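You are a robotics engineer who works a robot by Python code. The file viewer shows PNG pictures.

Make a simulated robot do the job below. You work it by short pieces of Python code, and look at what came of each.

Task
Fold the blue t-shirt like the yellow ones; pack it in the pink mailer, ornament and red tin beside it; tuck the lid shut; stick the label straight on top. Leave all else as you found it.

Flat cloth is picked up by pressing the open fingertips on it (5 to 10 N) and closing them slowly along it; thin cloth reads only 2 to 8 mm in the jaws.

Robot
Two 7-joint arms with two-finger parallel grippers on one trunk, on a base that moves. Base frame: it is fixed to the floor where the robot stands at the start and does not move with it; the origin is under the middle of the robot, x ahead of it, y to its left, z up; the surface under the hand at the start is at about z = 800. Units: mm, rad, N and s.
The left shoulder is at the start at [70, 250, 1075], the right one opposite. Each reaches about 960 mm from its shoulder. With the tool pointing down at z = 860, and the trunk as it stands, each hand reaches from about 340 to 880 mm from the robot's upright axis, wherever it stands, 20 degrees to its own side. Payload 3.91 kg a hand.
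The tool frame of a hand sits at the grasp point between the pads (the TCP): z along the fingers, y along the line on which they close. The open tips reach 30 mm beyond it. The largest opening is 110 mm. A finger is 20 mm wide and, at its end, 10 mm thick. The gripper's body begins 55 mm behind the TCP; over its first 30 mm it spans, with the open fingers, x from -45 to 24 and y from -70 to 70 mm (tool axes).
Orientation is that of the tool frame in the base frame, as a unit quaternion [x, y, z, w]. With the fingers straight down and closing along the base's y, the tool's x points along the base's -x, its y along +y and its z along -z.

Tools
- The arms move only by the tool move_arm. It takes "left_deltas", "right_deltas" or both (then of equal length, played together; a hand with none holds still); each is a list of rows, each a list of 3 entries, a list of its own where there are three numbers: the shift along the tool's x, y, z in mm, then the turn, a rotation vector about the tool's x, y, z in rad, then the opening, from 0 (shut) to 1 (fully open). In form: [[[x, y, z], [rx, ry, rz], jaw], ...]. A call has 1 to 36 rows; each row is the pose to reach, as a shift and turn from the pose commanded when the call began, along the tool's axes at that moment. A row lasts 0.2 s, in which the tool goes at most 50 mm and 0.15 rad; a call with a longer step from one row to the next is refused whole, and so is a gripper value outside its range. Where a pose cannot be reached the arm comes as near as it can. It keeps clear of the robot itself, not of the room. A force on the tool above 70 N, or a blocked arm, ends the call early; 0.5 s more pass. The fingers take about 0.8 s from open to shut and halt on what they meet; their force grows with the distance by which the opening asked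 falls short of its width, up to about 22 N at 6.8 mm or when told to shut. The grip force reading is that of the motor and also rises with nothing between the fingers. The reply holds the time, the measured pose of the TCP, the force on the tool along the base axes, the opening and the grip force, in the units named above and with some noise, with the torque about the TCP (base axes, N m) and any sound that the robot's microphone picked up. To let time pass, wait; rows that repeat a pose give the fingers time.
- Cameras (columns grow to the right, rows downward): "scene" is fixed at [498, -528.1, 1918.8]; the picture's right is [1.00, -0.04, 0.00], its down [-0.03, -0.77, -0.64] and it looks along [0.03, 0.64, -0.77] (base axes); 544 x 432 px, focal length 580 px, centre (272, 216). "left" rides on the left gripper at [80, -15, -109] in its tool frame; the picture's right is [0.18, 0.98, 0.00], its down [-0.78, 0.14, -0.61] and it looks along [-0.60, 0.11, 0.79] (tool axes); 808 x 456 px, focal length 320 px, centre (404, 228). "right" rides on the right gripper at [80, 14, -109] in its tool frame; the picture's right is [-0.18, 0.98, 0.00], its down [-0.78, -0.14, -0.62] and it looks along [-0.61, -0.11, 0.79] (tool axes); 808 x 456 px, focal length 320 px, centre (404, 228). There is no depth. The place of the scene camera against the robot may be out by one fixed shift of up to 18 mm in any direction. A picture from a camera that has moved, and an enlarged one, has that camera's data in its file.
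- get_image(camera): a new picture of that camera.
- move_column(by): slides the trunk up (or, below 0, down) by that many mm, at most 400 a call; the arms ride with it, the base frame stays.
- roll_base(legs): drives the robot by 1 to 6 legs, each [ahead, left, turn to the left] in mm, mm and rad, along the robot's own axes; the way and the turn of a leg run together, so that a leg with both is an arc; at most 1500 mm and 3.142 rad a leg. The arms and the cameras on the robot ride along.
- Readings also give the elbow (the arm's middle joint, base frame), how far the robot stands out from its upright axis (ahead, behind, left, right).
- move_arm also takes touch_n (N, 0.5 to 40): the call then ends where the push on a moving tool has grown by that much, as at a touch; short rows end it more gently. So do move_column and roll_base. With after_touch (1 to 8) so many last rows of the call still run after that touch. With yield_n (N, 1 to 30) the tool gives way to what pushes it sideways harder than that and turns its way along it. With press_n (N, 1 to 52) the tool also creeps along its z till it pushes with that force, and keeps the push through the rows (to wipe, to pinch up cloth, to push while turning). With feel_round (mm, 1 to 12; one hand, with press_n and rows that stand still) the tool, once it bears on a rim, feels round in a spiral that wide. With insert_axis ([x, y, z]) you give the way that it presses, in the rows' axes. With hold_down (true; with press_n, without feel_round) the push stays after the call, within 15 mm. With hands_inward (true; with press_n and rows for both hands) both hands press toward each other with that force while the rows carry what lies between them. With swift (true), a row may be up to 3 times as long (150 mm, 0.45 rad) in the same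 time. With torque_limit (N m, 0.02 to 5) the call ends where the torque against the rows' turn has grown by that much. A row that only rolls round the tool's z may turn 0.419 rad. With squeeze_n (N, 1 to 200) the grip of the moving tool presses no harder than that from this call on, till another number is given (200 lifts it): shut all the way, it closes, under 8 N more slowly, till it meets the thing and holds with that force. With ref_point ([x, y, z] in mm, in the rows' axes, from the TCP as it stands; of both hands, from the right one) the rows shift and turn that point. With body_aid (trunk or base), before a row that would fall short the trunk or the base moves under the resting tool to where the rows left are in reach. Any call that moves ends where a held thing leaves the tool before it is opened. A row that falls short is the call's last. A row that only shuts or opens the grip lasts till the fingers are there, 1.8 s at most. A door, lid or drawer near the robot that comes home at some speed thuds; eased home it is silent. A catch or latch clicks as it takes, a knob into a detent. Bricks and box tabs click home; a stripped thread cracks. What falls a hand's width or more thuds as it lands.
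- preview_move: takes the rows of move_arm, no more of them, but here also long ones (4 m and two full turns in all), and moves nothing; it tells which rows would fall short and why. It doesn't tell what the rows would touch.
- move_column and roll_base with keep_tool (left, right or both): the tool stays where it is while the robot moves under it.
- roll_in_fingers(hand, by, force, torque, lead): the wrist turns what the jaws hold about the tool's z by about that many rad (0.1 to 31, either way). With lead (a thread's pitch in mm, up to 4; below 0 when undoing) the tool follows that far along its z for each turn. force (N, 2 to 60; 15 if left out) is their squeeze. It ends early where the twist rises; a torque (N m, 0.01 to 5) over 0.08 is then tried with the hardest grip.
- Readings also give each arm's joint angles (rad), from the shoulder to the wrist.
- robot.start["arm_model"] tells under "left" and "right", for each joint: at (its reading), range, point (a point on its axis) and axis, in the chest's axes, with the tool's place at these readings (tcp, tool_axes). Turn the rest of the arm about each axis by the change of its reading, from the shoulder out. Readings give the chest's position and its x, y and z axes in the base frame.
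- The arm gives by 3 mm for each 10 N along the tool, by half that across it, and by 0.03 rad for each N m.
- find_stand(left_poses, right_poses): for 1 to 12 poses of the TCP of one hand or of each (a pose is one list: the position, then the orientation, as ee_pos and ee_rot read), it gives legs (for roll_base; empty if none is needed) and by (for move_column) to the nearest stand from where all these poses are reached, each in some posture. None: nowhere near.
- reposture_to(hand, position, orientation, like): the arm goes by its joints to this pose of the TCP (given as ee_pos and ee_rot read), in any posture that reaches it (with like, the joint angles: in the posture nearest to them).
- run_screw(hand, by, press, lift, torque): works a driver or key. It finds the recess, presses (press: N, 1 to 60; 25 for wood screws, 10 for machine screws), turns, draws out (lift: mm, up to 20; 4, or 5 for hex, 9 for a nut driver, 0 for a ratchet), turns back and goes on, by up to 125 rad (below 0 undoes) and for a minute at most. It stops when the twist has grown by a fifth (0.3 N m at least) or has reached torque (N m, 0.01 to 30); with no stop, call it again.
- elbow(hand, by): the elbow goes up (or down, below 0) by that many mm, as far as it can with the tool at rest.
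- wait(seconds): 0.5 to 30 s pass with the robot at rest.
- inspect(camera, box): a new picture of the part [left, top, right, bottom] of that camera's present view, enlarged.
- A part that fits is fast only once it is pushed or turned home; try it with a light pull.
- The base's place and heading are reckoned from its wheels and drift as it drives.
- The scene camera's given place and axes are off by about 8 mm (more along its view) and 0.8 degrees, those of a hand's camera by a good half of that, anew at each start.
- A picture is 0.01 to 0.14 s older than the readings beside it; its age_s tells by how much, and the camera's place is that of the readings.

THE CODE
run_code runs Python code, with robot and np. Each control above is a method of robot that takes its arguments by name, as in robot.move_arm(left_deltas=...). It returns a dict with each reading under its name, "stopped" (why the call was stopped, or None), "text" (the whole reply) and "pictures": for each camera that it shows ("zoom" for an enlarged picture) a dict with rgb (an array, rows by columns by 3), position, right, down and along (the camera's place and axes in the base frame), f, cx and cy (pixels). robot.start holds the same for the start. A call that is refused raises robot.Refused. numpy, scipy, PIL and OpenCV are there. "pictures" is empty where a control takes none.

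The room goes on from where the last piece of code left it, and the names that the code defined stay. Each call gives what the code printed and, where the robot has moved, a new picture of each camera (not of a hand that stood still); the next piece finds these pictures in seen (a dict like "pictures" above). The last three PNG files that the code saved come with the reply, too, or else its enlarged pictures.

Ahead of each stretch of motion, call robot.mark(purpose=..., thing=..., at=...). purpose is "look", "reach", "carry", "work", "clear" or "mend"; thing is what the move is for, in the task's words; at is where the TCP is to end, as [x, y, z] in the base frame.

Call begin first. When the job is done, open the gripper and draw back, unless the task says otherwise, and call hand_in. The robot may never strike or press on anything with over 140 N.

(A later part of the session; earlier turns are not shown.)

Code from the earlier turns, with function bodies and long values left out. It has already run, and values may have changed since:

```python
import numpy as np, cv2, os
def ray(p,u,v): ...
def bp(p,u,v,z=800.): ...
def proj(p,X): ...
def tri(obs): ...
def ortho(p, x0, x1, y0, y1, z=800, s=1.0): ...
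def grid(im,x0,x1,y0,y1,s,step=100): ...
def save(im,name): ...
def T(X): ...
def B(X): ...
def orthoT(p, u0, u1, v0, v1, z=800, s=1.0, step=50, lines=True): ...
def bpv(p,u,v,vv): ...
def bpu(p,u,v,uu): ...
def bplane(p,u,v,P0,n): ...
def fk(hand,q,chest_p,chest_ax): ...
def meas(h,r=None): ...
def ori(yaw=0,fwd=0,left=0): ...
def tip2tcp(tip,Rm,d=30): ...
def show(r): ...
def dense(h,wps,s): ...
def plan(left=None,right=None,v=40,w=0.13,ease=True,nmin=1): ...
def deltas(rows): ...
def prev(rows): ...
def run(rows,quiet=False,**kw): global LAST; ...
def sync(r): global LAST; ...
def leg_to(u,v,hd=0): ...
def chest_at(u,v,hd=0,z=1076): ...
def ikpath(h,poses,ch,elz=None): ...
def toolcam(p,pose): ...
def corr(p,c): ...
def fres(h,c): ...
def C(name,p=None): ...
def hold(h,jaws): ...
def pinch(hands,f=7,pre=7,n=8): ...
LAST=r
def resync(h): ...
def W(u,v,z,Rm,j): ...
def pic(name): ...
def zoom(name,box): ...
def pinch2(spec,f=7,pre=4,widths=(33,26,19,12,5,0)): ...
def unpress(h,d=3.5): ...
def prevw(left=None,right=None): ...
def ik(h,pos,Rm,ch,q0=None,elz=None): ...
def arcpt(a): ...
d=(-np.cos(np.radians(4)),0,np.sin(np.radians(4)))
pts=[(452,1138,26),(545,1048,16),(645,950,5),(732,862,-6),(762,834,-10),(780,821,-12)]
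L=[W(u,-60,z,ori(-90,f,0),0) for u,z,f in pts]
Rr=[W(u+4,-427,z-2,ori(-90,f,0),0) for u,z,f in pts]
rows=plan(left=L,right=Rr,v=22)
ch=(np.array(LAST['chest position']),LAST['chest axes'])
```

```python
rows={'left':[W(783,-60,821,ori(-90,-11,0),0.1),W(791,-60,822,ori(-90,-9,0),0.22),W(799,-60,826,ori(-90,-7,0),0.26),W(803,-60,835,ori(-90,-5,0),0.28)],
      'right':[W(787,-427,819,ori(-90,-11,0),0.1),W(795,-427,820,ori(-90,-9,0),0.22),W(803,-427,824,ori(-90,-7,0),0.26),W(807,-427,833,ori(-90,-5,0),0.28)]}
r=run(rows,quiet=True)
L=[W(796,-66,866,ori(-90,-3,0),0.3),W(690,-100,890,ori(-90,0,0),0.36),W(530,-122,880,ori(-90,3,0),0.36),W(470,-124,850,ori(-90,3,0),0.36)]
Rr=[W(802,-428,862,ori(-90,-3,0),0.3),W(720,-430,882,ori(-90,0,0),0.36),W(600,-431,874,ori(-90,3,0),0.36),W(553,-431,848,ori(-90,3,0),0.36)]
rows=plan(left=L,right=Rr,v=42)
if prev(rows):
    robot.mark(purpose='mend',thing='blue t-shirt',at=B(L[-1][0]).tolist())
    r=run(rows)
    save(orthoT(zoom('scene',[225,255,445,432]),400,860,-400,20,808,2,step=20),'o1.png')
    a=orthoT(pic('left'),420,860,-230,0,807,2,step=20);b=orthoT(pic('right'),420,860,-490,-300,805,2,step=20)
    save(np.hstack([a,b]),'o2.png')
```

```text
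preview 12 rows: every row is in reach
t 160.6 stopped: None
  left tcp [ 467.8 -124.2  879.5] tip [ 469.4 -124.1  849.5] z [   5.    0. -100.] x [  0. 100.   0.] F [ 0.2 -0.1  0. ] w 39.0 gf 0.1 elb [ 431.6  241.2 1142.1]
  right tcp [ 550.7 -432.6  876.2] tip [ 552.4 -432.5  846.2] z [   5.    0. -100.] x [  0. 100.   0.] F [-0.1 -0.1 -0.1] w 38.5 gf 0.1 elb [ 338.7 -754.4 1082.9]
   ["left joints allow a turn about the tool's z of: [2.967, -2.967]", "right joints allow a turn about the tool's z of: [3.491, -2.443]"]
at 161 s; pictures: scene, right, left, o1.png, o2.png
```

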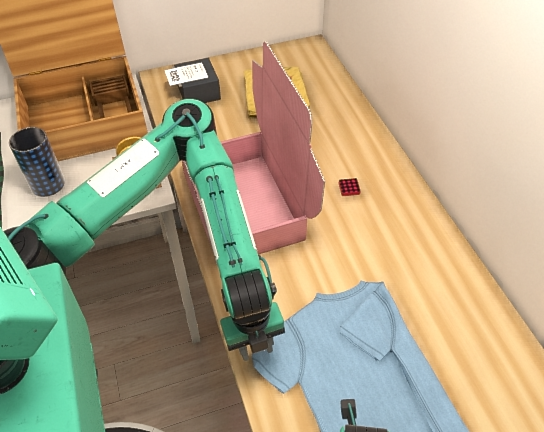

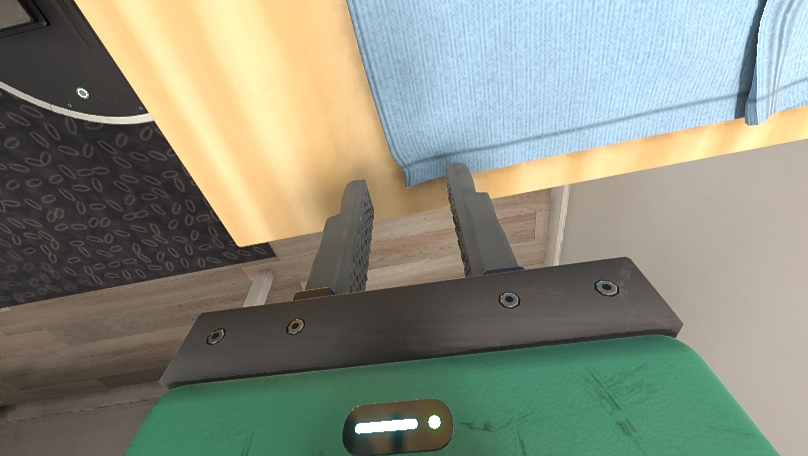

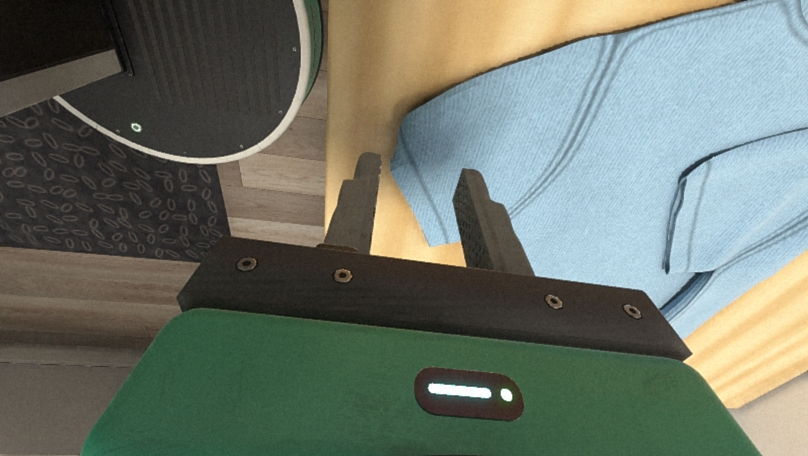

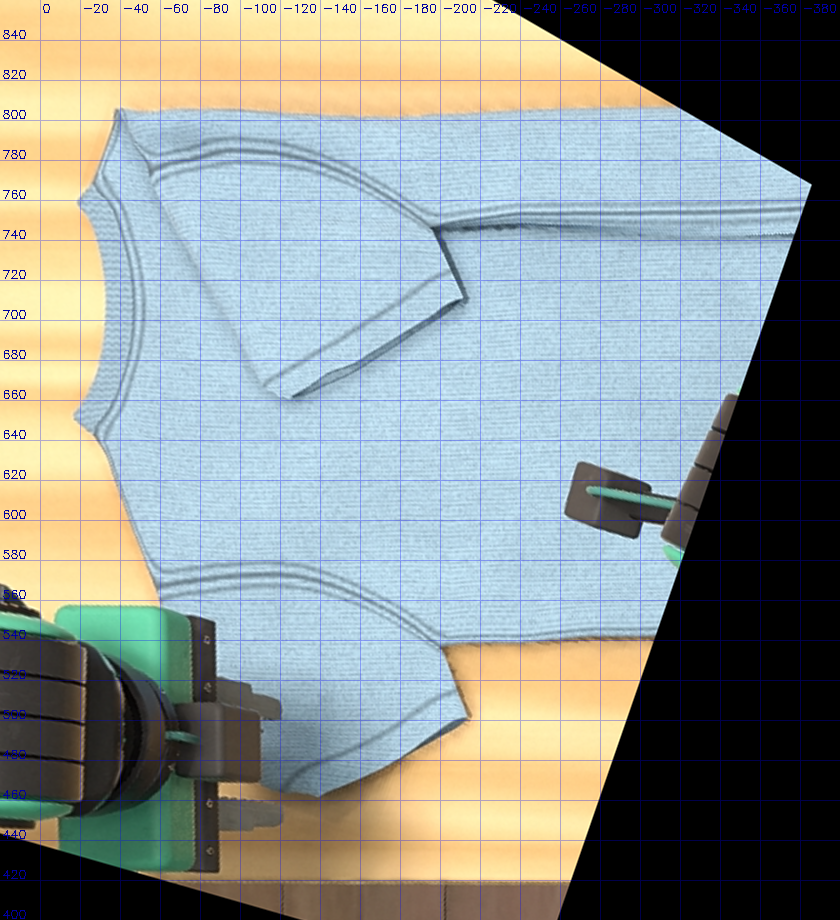

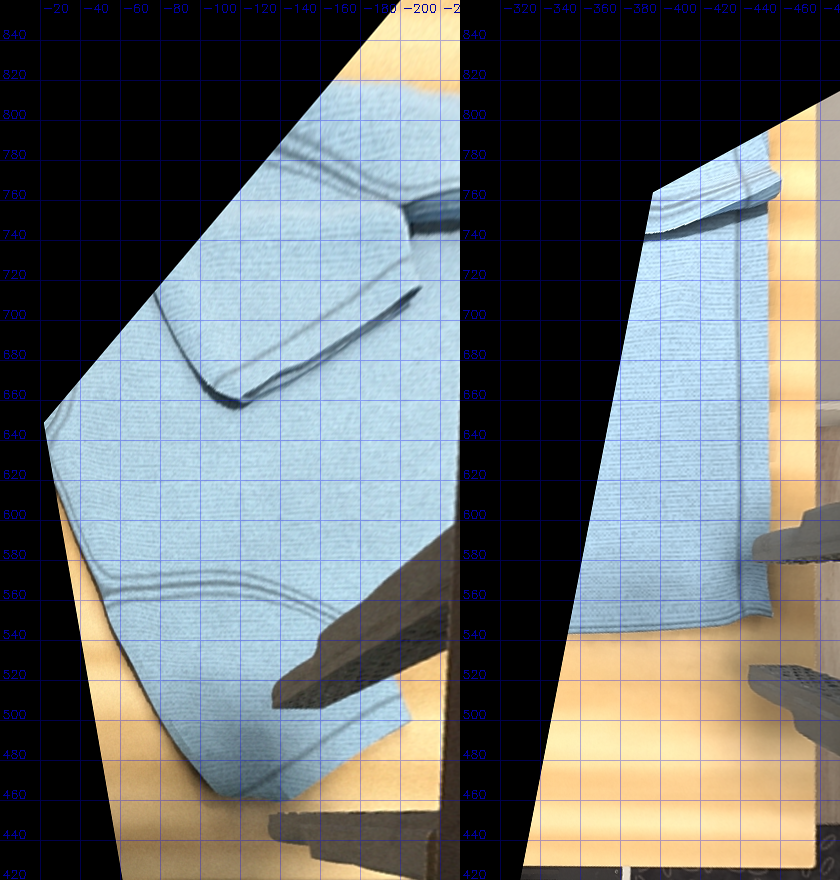

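```python
r=run(plan(left=[W(470,-122,810,ori(-90,3,0),0.36)],right=[W(556,-431,808,ori(-90,3,0),0.36)],v=22),quiet=True)
d=(1,0,0.05)
r=pinch2({'left':d,'right':d},f=7,pre=4,widths=(33,26,19,12,0))
ok=min(r['left_grip_width'],r['right_grip_width'])>1.5
if ok:
    unpress('left',3);unpress('right',3)
    L=[W(489,-122,815,ori(-90,3,0),0)];Rr=[W(575,-431,812,ori(-90,3,0),0)]
    for a in (30,60,90,120,150,180):
        t=np.radians(a);k=a/180
        L.append(W(620-131*np.cos(t),-122,808+20*k+108*np.sin(t),ori(-90,3-28*k,0),0))
        Rr.append(W(625-50*np.cos(t),-431,806+14*k+44*np.sin(t),ori(-90,3-28*k,0),0))
    rows=plan(left=L,right=Rr,v=20)
    if prev(rows):
        robot.mark(purpose='work',thing='blue t-shirt',at=B(L[-1][0]).tolist())
        r=run(rows)
        save(orthoT(zoom('scene',[260,255,470,432]),560,880,-400,20,810,2,step=20),'o1.png')
        a=orthoT(pic('left'),560,880,-230,0,812,2,step=20);b=orthoT(pic('right'),560,880,-490,-300,810,2,step=20)
        save(np.hstack([a,b]),'o2.png')
```

```text
resync left 6.7 0.004
  resync right 6.9 0.009
t 163.8 stopped: None
  left tcp [ 484.8 -122.   834.3] tip [ 486.5 -122.   804.3] z [   6.   -0. -100.] x [  0. 100.  -0.] F [-1.3  0.5  6.7] w 4.0 gf 6.1 elb [ 437.4  239.5 1111.9]
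  right tcp [ 571.4 -432.5  832.2] tip [ 573.1 -432.4  802.3] z [   6.    1. -100.] x [  0. 100.   1.] F [-2.  -0.2  6.3] w 3.5 gf 6.7 elb [ 348.5 -745.5 1063. ]
   ["left joints allow a turn about the tool's z of: [2.967, -2.967]", "right joints allow a turn about the tool's z of: [3.491, -2.443]"]
preview 22 rows: left hand would fall short: row 21, 22 (row 21: the arm is stretched; short by 14.0 mm and 0.017 rad; no clear posture reaches the last pose from here; it does with the base 100.0 mm ahead and 0.0 to the left; it does with the tool turned by [0.157, -0.506, 0.0] rad about the base axes; with body_aid the robot looks for a place from which the rows are in reach)
at 164 s; pictures: scene, right, left
```

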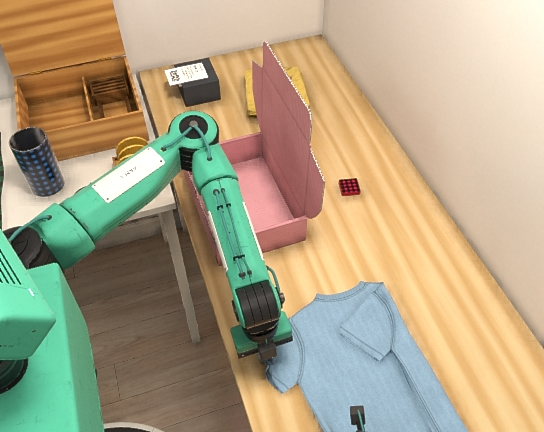

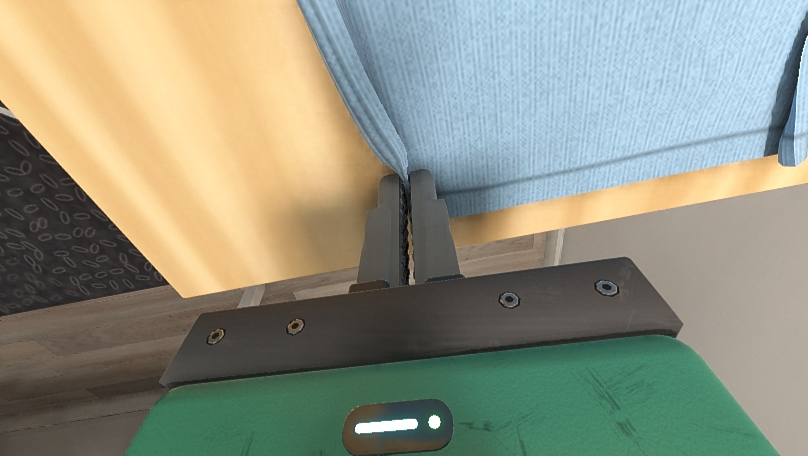

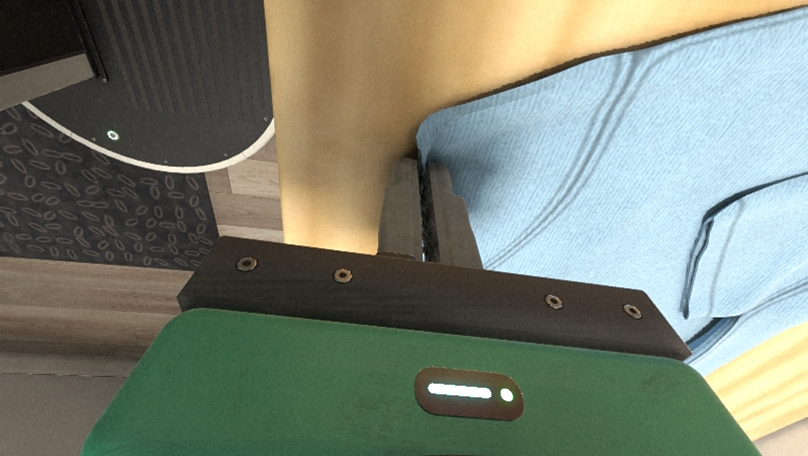

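```python
zs=zoom('scene',[225,255,445,432]);o=orthoT(zs,400,860,-400,20,808,2,lines=False,step=1000).astype(int)
blue=(o[...,2]-o[...,0])>10
for vv in (-100,-180,-260):
    c=int((20-vv)*2);idx=np.where(blue[:,c])[0];print(vv,'far edge',860-idx.min()/2,'near',860-idx.max()/2)
far=860-np.where(blue[:,int(200*2)])[0].min()/2
sh=far-802;print('shift',sh)
L=[W(487,-122,815,ori(-90,3,0),0)];Rr=[W(573,-431,812,ori(-90,3,0),0)]
for a in (30,60,90,120,150,180):
    t=np.radians(a);k=a/180
    L.append(W(620+sh*.7-(131+sh*.3)*np.cos(t),-122,808+20*k+108*np.sin(t),ori(-90,3-19*k,0),0))
    Rr.append(W(625+sh*.7-(50+sh*.3)*np.cos(t),-431,806+14*k+44*np.sin(t),ori(-90,3-28*k,0),0))
rows=plan(left=L,right=Rr,v=20)
if abs(sh)<10 and prev(rows):
    robot.mark(purpose='work',thing='blue t-shirt',at=B(L[-1][0]).tolist())
    r=run(rows)
    save(orthoT(zoom('scene',[260,255,470,432]),560,880,-400,20,810,2,step=20),'o1.png')
    a=orthoT(pic('left'),560,880,-230,0,812,2,step=20);b=orthoT(pic('right'),560,880,-490,-300,810,2,step=20)
    save(np.hstack([a,b]),'o2.png')
```

```text
-100 far edge 803.5 near 561.5
-180 far edge 800.5 near 482.0
-260 far edge 804.5 near 541.5
shift -1.5
preview 22 rows: every row is in reach
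t 169.5 stopped: None
  left tcp [ 758.5 -121.6  858.3] tip [ 750.4 -121.5  829.4] z [-27.   0. -96.] x [  0. 100.   0.] F [ 0.7 -0.1  0.1] w 3.8 gf 6.0 elb [ 482.5   81.  1083. ]
  right tcp [ 686.6 -431.   848.1] tip [ 674.  -431.   820.9] z [-42.  -0. -91.] x [ -0. 100.   0.] F [-0.2 -0.  -0.3] w 2.8 gf 5.2 elb [ 438.7 -632.7 1059. ]
   ["left joints allow a turn about the tool's z of: [1.92, -4.014]", "right joints allow a turn about the tool's z of: [4.014, -1.92]"]
at 170 s; pictures: scene, right, left, o1.png, o2.png
```

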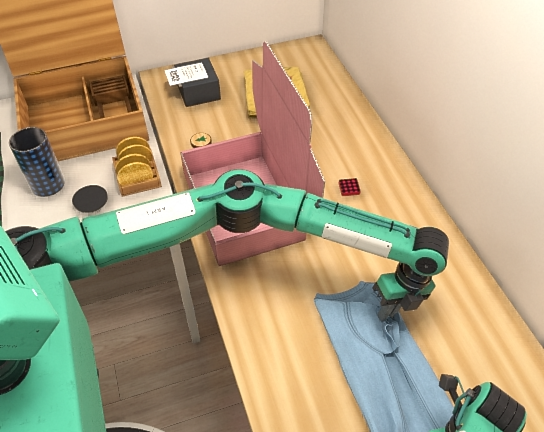

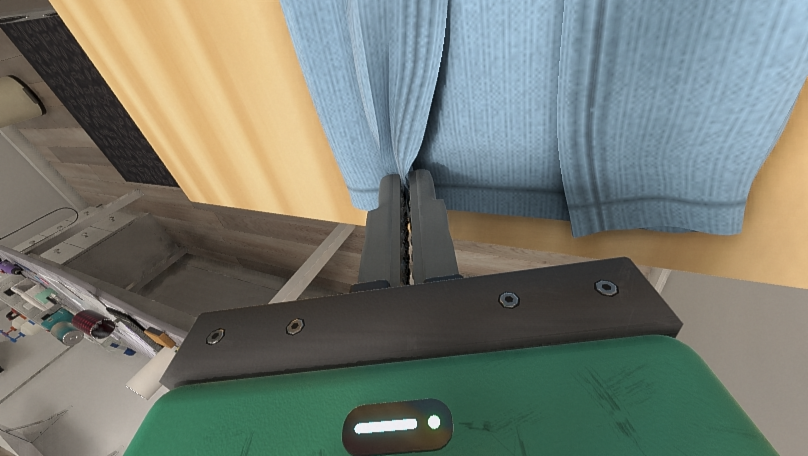

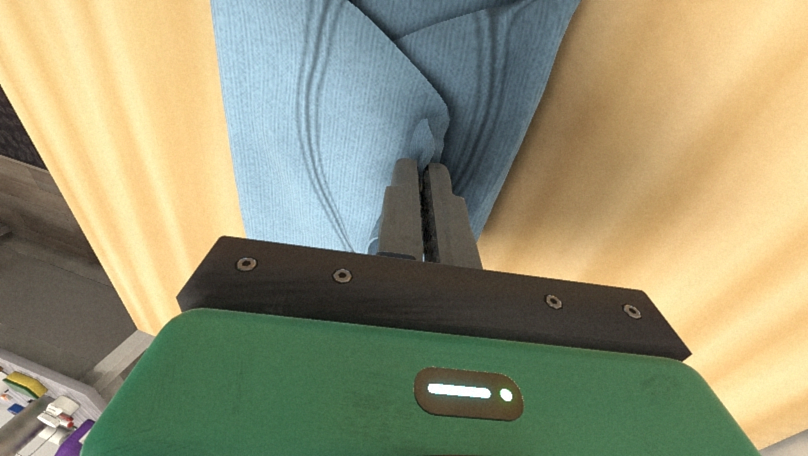

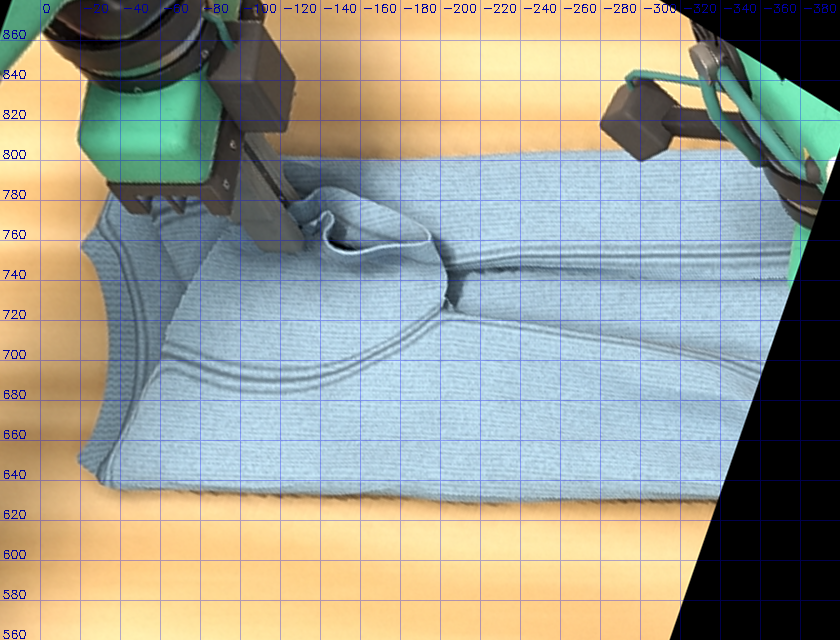

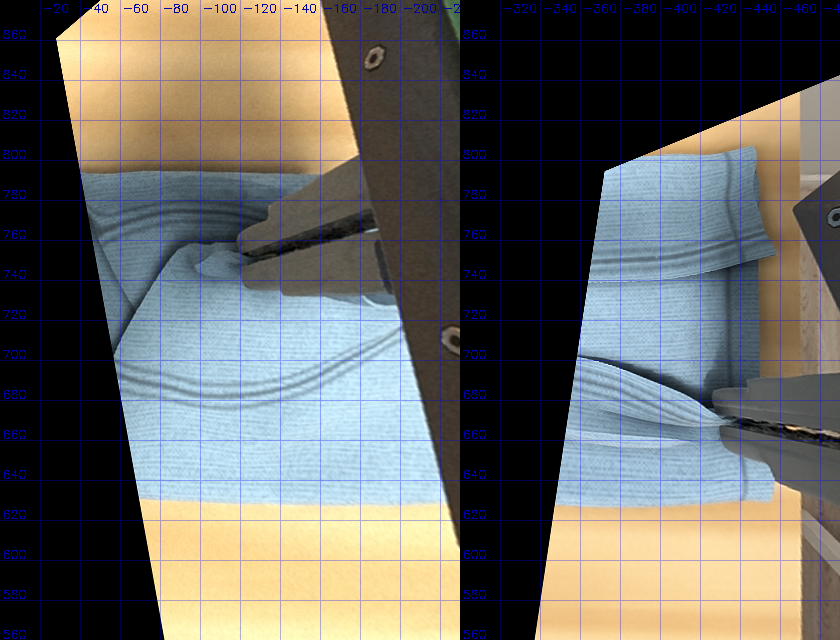

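```python
rows={'left':[W(753,-122,829,ori(-90,-15,0),0.1),W(761,-122,829,ori(-90,-13,0),0.22),W(772,-122,830,ori(-90,-10,0),0.26),W(783,-122,833,ori(-90,-7,0),0.28),W(790,-122,841,ori(-90,-4,0),0.28)],
      'right':[W(678,-431,821,ori(-90,-24,0),0.1),W(686,-431,822,ori(-90,-20,0),0.2),W(696,-431,823,ori(-90,-16,0),0.24),W(706,-431,826,ori(-90,-12,0),0.26),W(712,-431,835,ori(-90,-8,0),0.28)]}
r=run(rows,quiet=True)
L=[W(786,-128,872,ori(-88,-2,0),0.3),W(690,-215,900,ori(-55,0,0),0.36),W(570,-350,890,ori(-15,2,3),0.4),W(537,-430,860,ori(0,3,5),0.4)]
Rr=[W(712,-432,864,ori(-95,-4,0),0.3),W(695,-436,880,ori(-135,0,2),0.36),W(680,-438,875,ori(-170,0,4),0.4),W(675,-438,858,ori(-180,0,5),0.4)]
rows=plan(left=L,right=Rr,v=42)
if prev(rows):
    robot.mark(purpose='reach',thing='blue t-shirt',at=B([647,-432,888]).tolist())
    r=run(rows,quiet=True)
    r=robot.roll_base(legs=[leg_to(124,-197)]);sync(r)
    a=orthoT(pic('left'),590,850,-490,20,812,2,step=10);b=orthoT(pic('right'),590,850,-490,20,812,2,step=10)
    save(np.vstack([a,b]),'o2.png')
```

```text
preview 16 rows: every row is in reach
t 177.2 stopped: None
  left tcp [ 646.4 -440.1  889.9] tip [ 648.  -437.4  860.1] z [  5.   9. -99.] x [-100.    1.   -5.] F [ 0.4 -0.2  0. ] w 42.8 gf 0.0 elb [ 558.1  -99.5 1156.1]
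  right tcp [ 784.5 -449.6  888.1] tip [ 784.6 -447.   858.2] z [   0.    9. -100.] x [100.  -1.   0.] F [-0.3  0.1 -0.1] w 44.8 gf 0.1 elb [ 496.3 -711.7 1086.9]
  base [ 125.6 -204.9    0. ] -0.25611127974537273 chest z 1073.0
at 177 s; pictures: scene, right, left, o2.png
```

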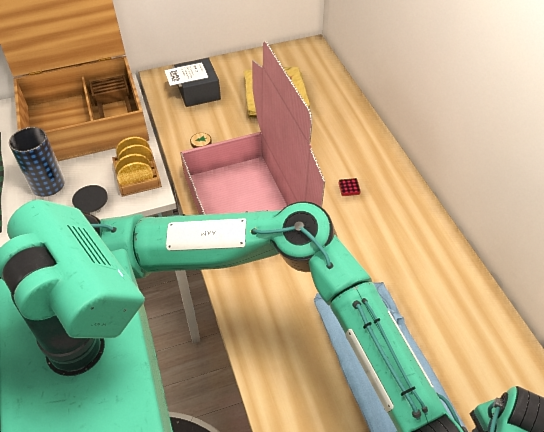

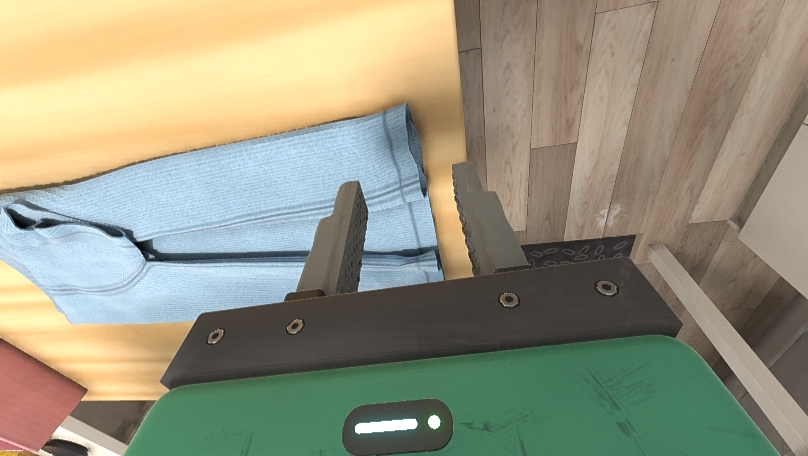

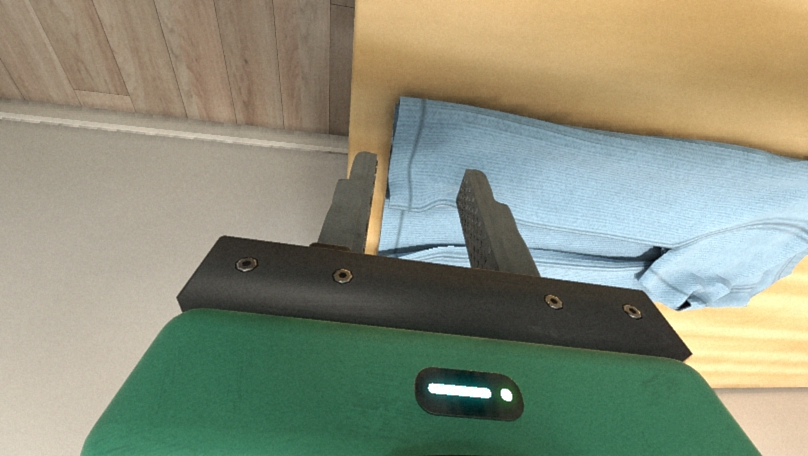

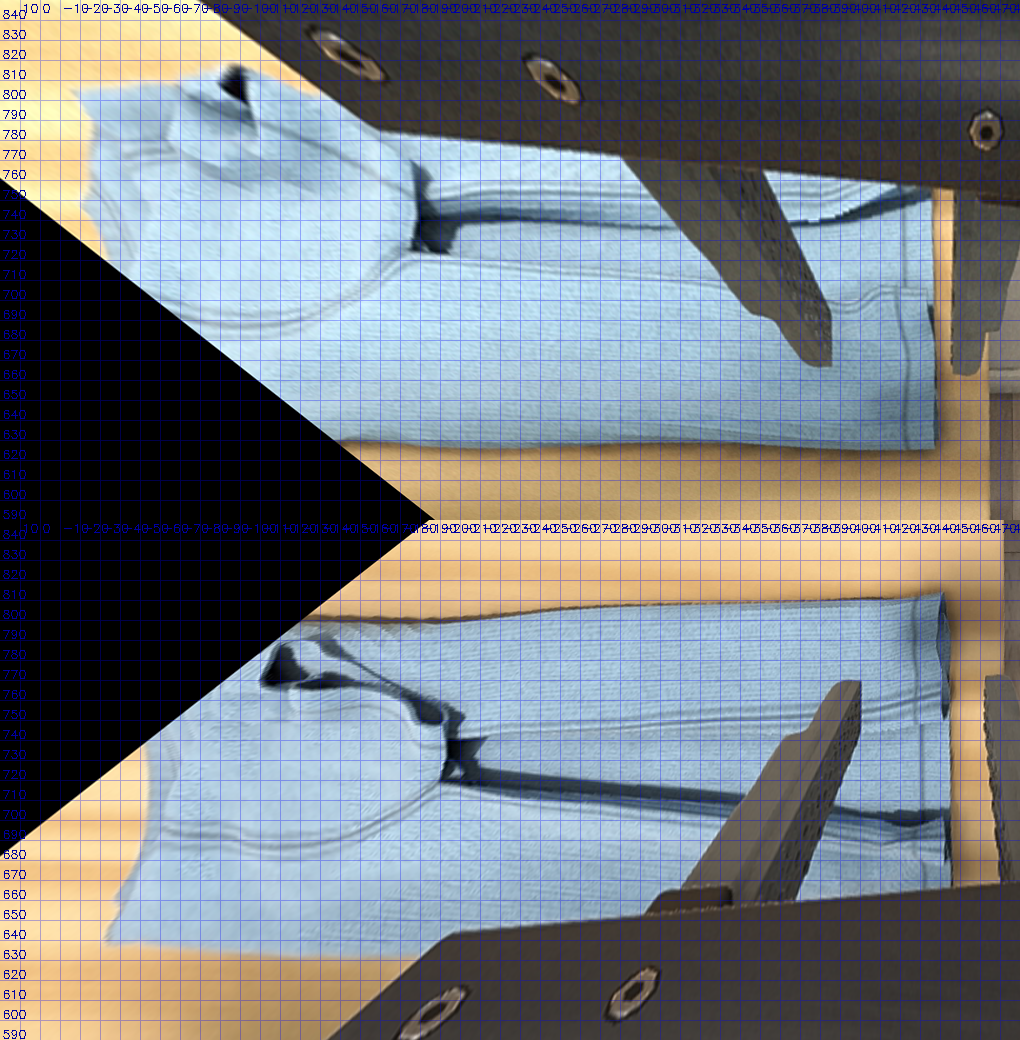

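```python
r=run(plan(left=[W(648,-439,812,ori(0,3,5),0.4)],right=[W(788,-446,810,ori(-180,0,5),0.4)],v=22),quiet=True)
robot.mark(purpose='work',thing='blue t-shirt',at=B([648,-50,858]).tolist())
d=(0,np.cos(np.radians(5)),np.sin(np.radians(5)))
r=pinch2({'left':d,'right':d},f=8,widths=(37,30,23,16,9,0))
za=zoom('right',[300,100,520,250]);zb=zoom('left',[315,90,535,240])
unpress('left',3);unpress('right',3.5)
L=[W(648,-418,816,ori(0,3,5),0)];Rr=[W(788,-426,814,ori(-180,0,5),0)]
for a in (25,55,90,125,155,180):
    t=np.radians(a);k=a/180
    vv=-234-183*np.cos(t);zz=808+20*k+150*np.sin(t);le=5-17*k
    L.append(W(648-1*k,vv,zz,ori(0,3,le),0));Rr.append(W(788-5*k,vv-8+3*k,zz-2,ori(-180,0,le),0))
rows=plan(left=L,right=Rr,v=24)
prev(rows)
```

```text
resync left 7.2 0.002
  resync right 8.0 0.005
t 181.7 stopped: None
  left tcp [ 646.2 -421.6  836.4] tip [ 647.8 -419.   806.6] z [  5.   9. -99.] x [-100.    0.   -5.] F [ 1.  -1.8  7.3] w 8.2 gf 3.3 elb [ 568.7  -85.  1127. ]
  right tcp [ 788.2 -427.5  833.7] tip [ 788.3 -424.8  803.8] z [   0.    9. -100.] x [100.  -0.   0.] F [ 1.1 -0.9  6.8] w 4.2 gf 20.2 elb [ 508.3 -696.6 1061.1]
   ["left joints allow a turn about the tool's z of: [4.363, -1.571]", "right joints allow a turn about the tool's z of: [2.094, -3.665]"]
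preview 25 rows: every row is in reach
at 182 s; pictures: scene, right, left, 232_zoom.png, 233_zoom.png
```

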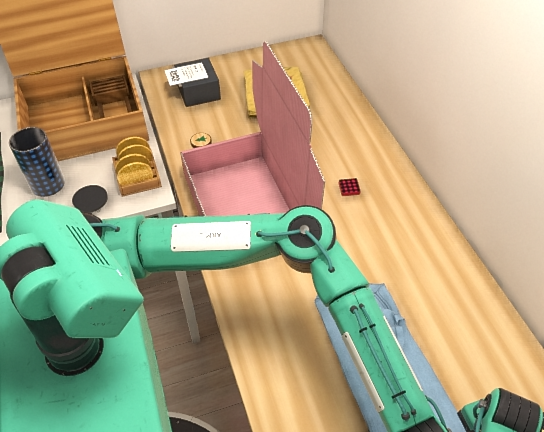

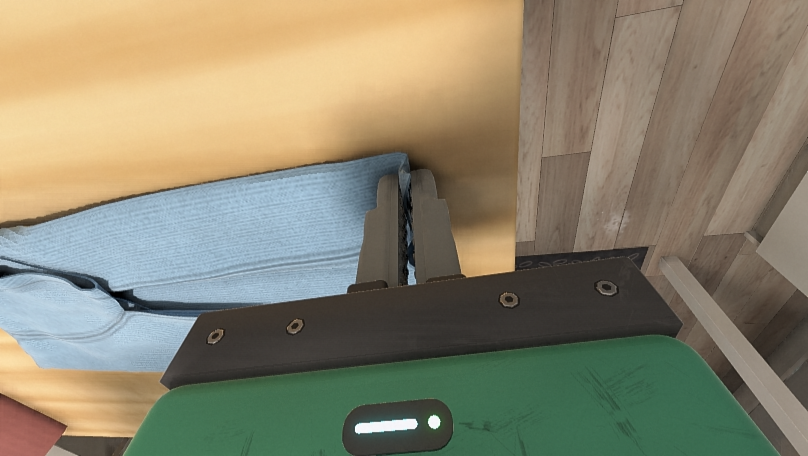

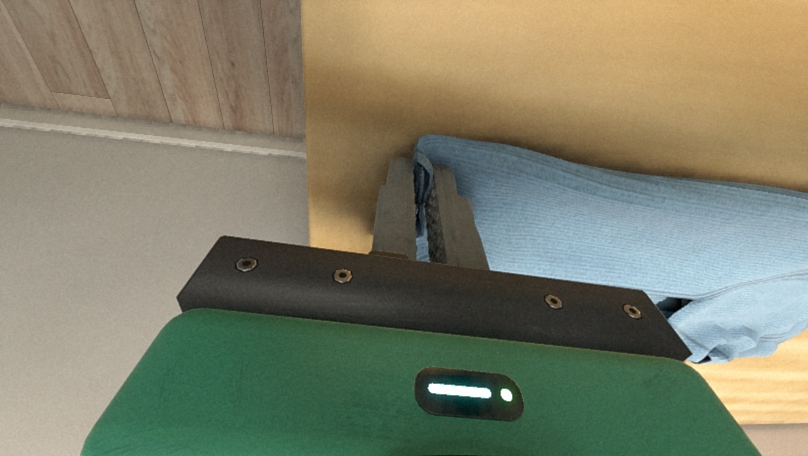

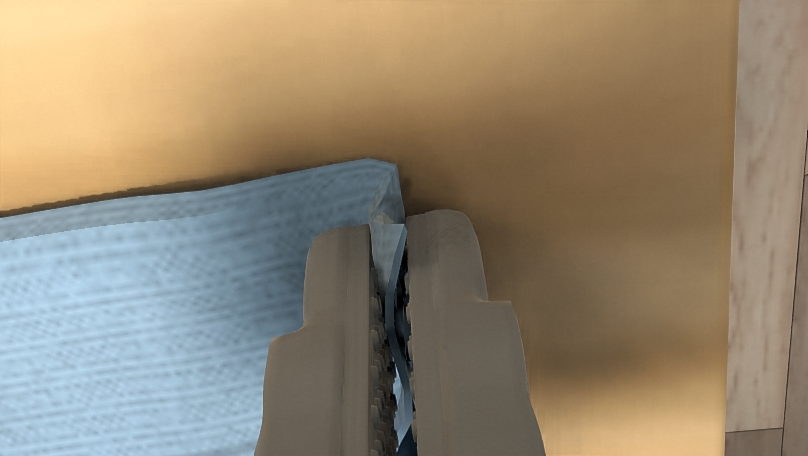

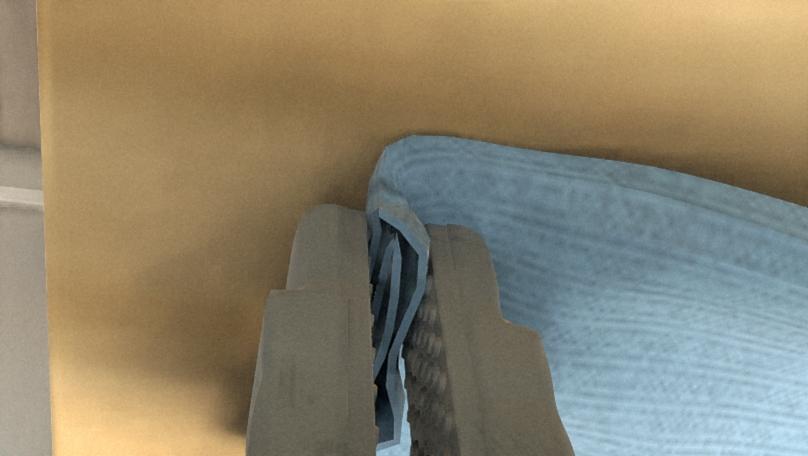

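```python
r=run({'left':[W(648,-419,808.5,ori(0,3,5),0)]*2,'right':[W(788,-425.5,806,ori(-180,0,5),0)]*2})
rows=plan(left=L,right=Rr,v=24)
r=run(rows)
a=orthoT(pic('left'),590,850,-300,40,818,2,step=20);b=orthoT(pic('right'),590,850,-300,40,818,2,step=20)
save(np.hstack([a,b]),'o2.png')
```

```text
t 183.5 stopped: None
  left tcp [ 647.1 -420.9  838.9] tip [ 648.7 -418.3  809.1] z [  5.   9. -99.] x [-100.    0.   -5.] F [1.1 0.6 1.7] w 4.2 gf 20.2 elb [ 568.9  -83.9 1128. ]
  right tcp [ 787.8 -428.5  836.3] tip [ 787.8 -425.7  806.4] z [   0.    9. -100.] x [100.  -0.   0.] F [-0.2 -0.   0.2] w 4.2 gf 20.7 elb [ 507.9 -697.4 1062. ]
   ["left joints allow a turn about the tool's z of: [4.363, -1.571]", "right joints allow a turn about the tool's z of: [2.094, -3.665]"]
t 189.6 stopped: None
  left tcp [645.7 -44.  856.7] tip [647.4 -50.2 827.4] z [  6. -21. -98.] x [-100.   -1.   -6.] F [ 0.   0.5 -0.2] w 4.0 gf 19.9 elb [ 482.7  328.1 1115.2]
  right tcp [783.7 -48.2 855.6] tip [783.7 -54.6 826.3] z [  0. -21. -98.] x [100.  -0.   0.] F [-0.1  0.2  0.1] w 4.2 gf 20.4 elb [ 574.  -320.4 1081.8]
   ["left joints allow a turn about the tool's z of: [4.189, -1.745]", "right joints allow a turn about the tool's z of: [1.92, -4.014]"]
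at 190 s; pictures: scene, right, left, o2.png
```

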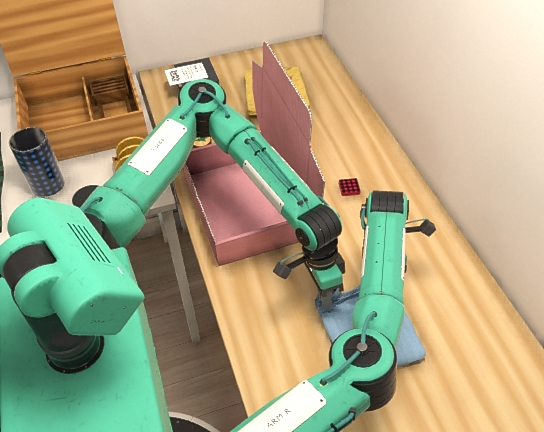

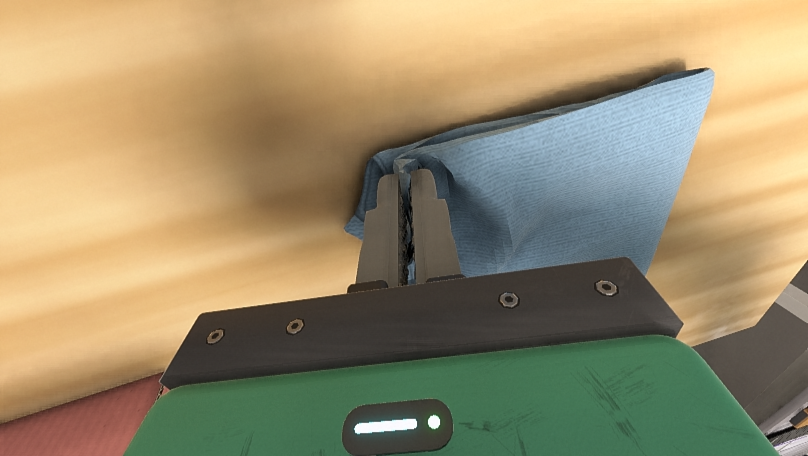

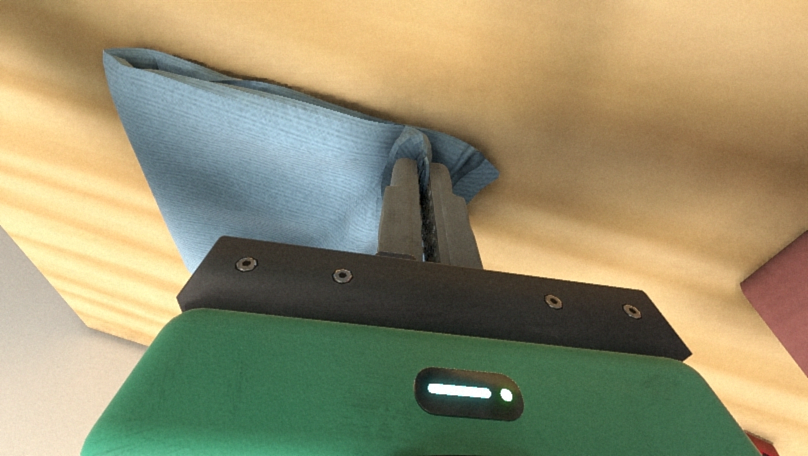

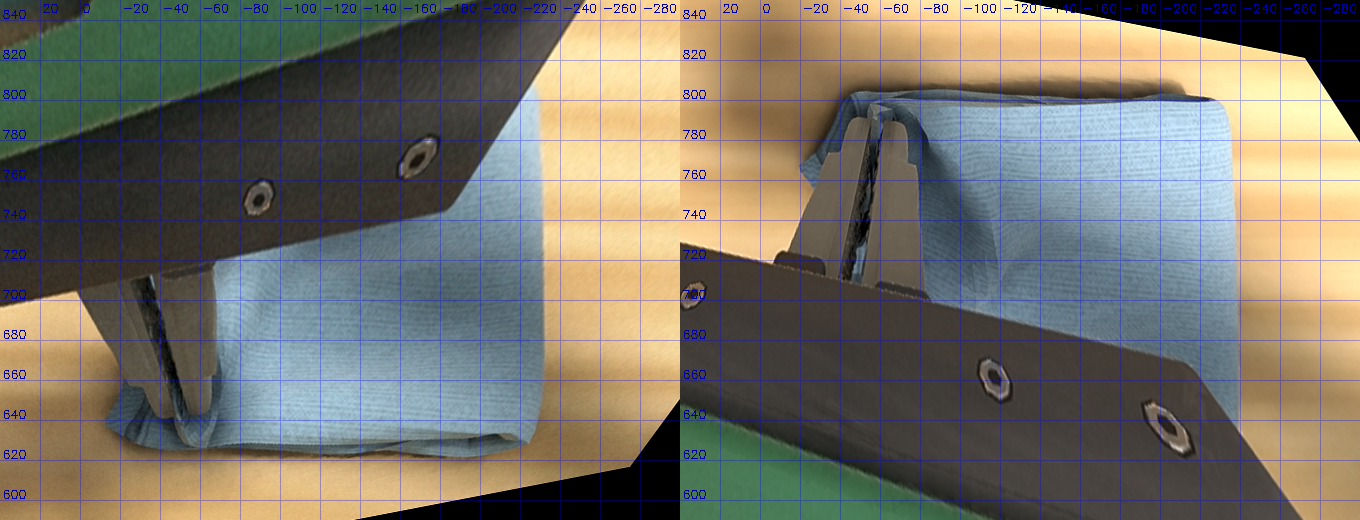

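```python
robot.mark(purpose='reach',thing='blue t-shirt',at=B([647,-48,838]).tolist())
rows={'left':[W(647,-42,828,ori(0,3,-11),0.2),W(647,-31,828,ori(0,3,-9),0.4),W(647,-25,826,ori(0,3,-7),0.5),W(647,-25,819,ori(0,3,-6),0.5),W(647,-25,813,ori(0,3,-6),0.5)],
      'right':[W(784,-50,827,ori(-180,0,-11),0.2),W(784,-43,827,ori(-180,0,-9),0.4),W(784,-38,825,ori(-180,0,-7),0.5),W(784,-38,818,ori(-180,0,-6),0.5),W(784,-38,811,ori(-180,0,-6),0.5)]}
r=run(rows)
za=zoom('right',[280,100,520,250]);zb=zoom('left',[300,80,540,230])
```

```text
t 191.1 stopped: None
  left tcp [645.7 -21.6 842. ] tip [647.4 -24.8 812.2] z [  5. -11. -99.] x [-100.   -0.   -5.] F [0.6 0.1 0.5] w 55.0 gf 0.0 elb [ 481.8  328.6 1118. ]
  right tcp [785.  -33.7 841.3] tip [785.  -36.9 811.5] z [  0. -11. -99.] x [100.  -0.   0.] F [-0.2  0.2  0.6] w 55.0 gf 0.1 elb [ 576.4 -326.4 1071.9]
   ["left joints allow a turn about the tool's z of: [4.189, -1.745]", "right joints allow a turn about the tool's z of: [1.92, -4.014]"]
at 191 s; pictures: scene, right, left, 242_zoom.png, 243_zoom.png
```

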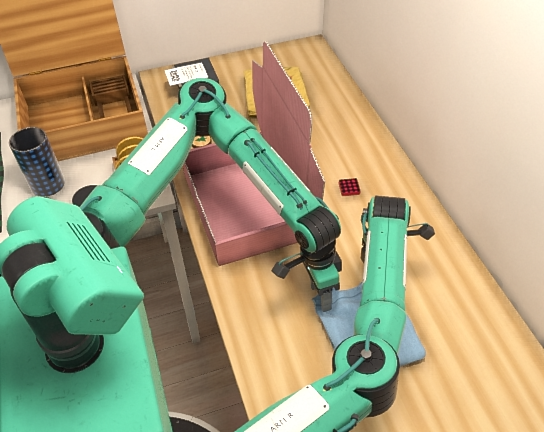

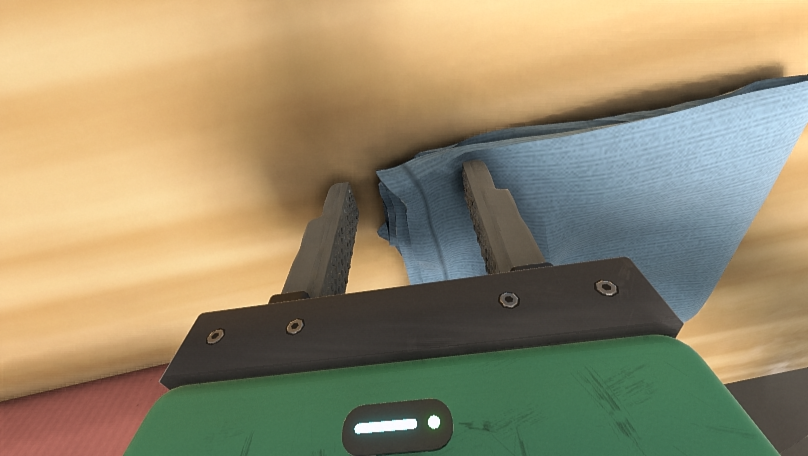

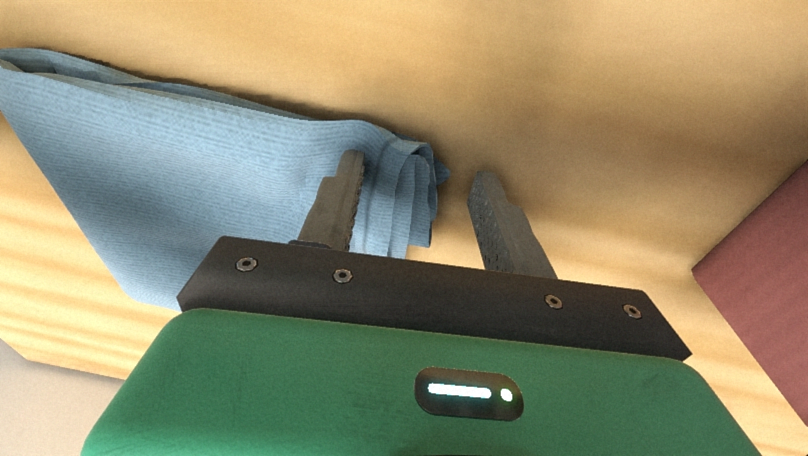

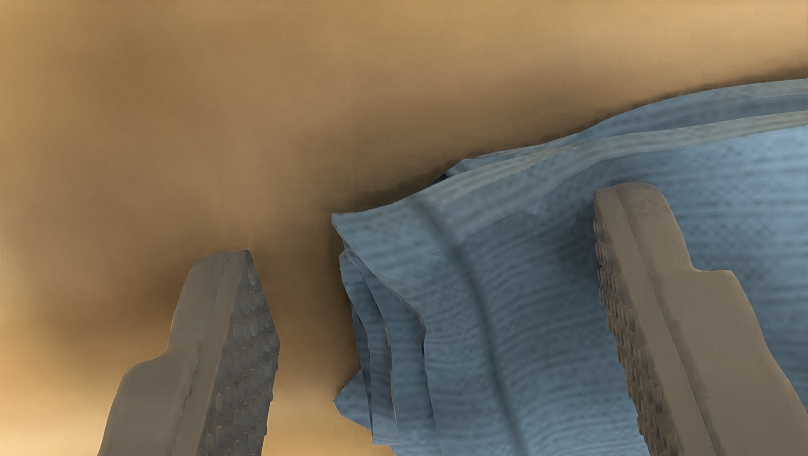

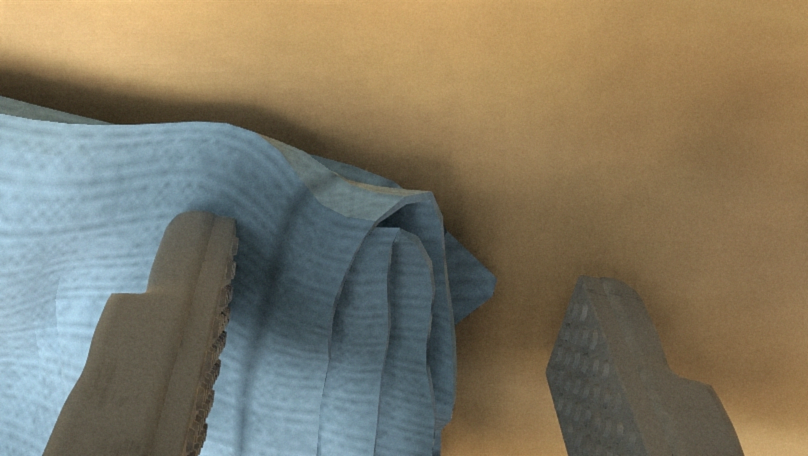

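```python
robot.mark(purpose='work',thing='blue t-shirt',at=B([647,-48,838]).tolist())
d=(0,-1,0.03)
r=pinch2({'left':d,'right':d},f=9,pre=4,widths=(48,41,34,27,20,13,0))
za=zoom('right',[300,100,520,250]);zb=zoom('left',[315,90,535,240])
```

```text
resync left 3.9 0.005
  resync right 4.6 0.005
t 193.9 stopped: None
  left tcp [646.2 -47.1 839.8] tip [647.7 -50.3 810. ] z [  5. -11. -99.] x [-100.   -0.   -5.] F [ 0.8  3.3 10.1] w 7.2 gf 20.0 elb [ 500.   309.3 1115. ]
  right tcp [784.3 -58.2 837.5] tip [784.4 -61.4 807.7] z [  0. -11. -99.] x [100.  -0.   0.] F [-0.4  2.6  8. ] w 6.5 gf 11.8 elb [ 583.5 -354.9 1072. ]
   ["left joints allow a turn about the tool's z of: [4.189, -1.745]", "right joints allow a turn about the tool's z of: [1.92, -4.014]"]
at 194 s; pictures: scene, right, left, 246_zoom.png, 247_zoom.png
```

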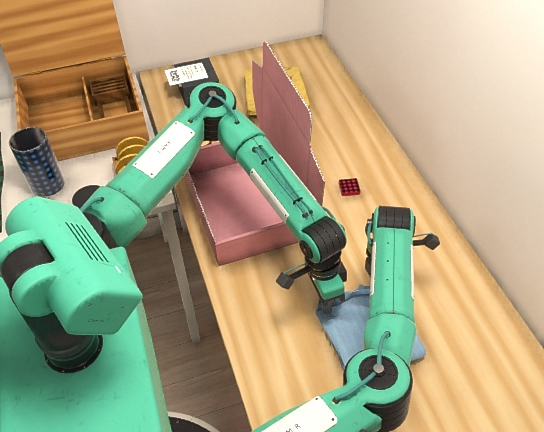

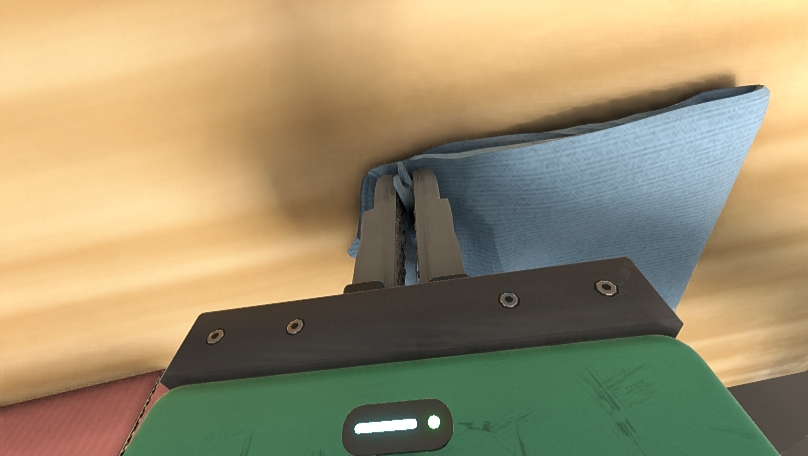

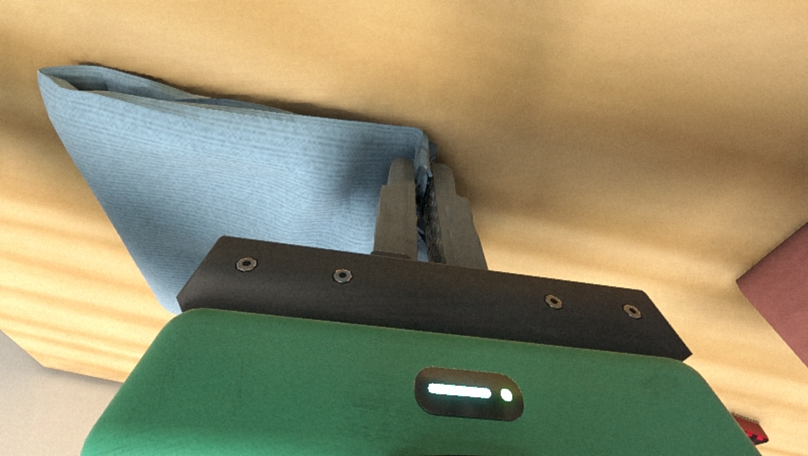

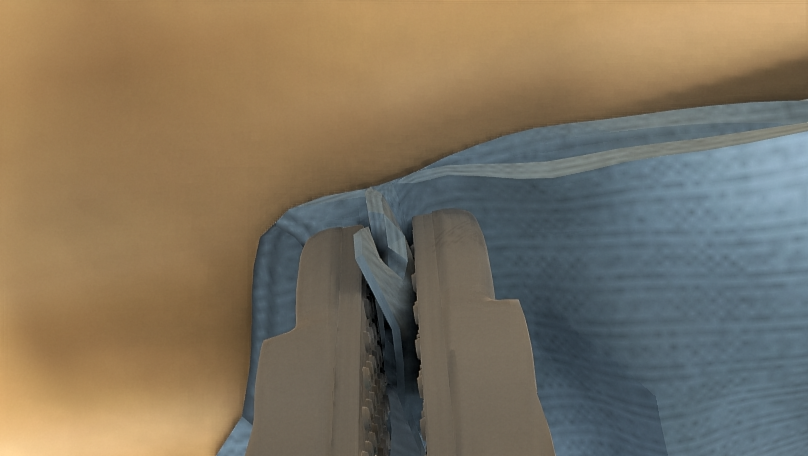

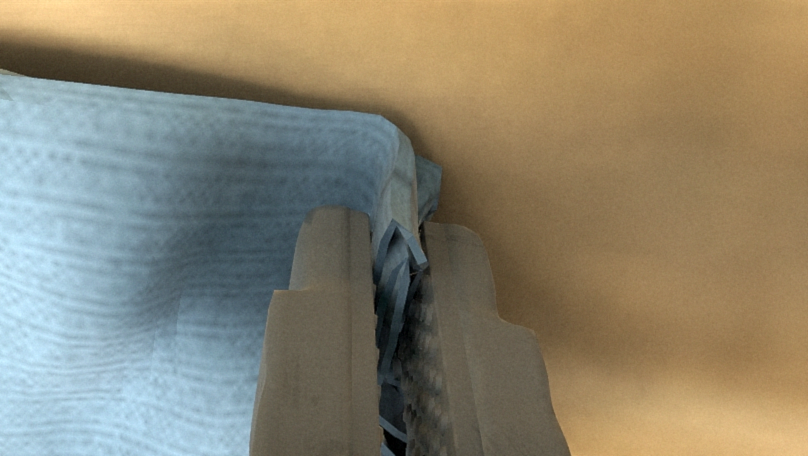

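```python
robot.mark(purpose='mend',thing='blue t-shirt',at=B([784,-60,838]).tolist())
unpress('right',3)
s16,c16=np.sin(np.radians(16)),np.cos(np.radians(16))
rows={'right':[W(784,-61,818,ori(-180,0,-8),0.06),W(784,-55,822,ori(-180,0,-12),0.25),W(784,-48,823,ori(-180,0,-16),0.47),W(784,-47,819,ori(-180,0,-16),0.47),W(784,-48,814,ori(-180,0,-16),0.47)]}
r=run(rows,quiet=True)
r=run({'right':hold('right',[0.47]*4)},press_n=6)
za=zoom('right',[280,100,520,250])
```

```text
resync right 4.7 0.007
t 196.9 stopped: None
  left tcp [646.3 -47.5 839.8] tip [647.8 -50.8 810. ] z [  5. -11. -99.] x [-100.   -0.   -5.] F [ 0.7  2.7 10.3] w 7.2 gf 20.6 elb [ 500.   309.3 1115. ]
  right tcp [784.1 -43.3 839.8] tip [784.2 -51.3 810.9] z [  0. -27. -96.] x [100.   0.   0.] F [-0.7  1.1  6.6] w 51.2 gf 0.0 elb [ 564.6 -296.8 1073. ]
   ["right joints allow a turn about the tool's z of: [1.92, -3.84]"]
at 197 s; pictures: scene, right, 251_zoom.png
```

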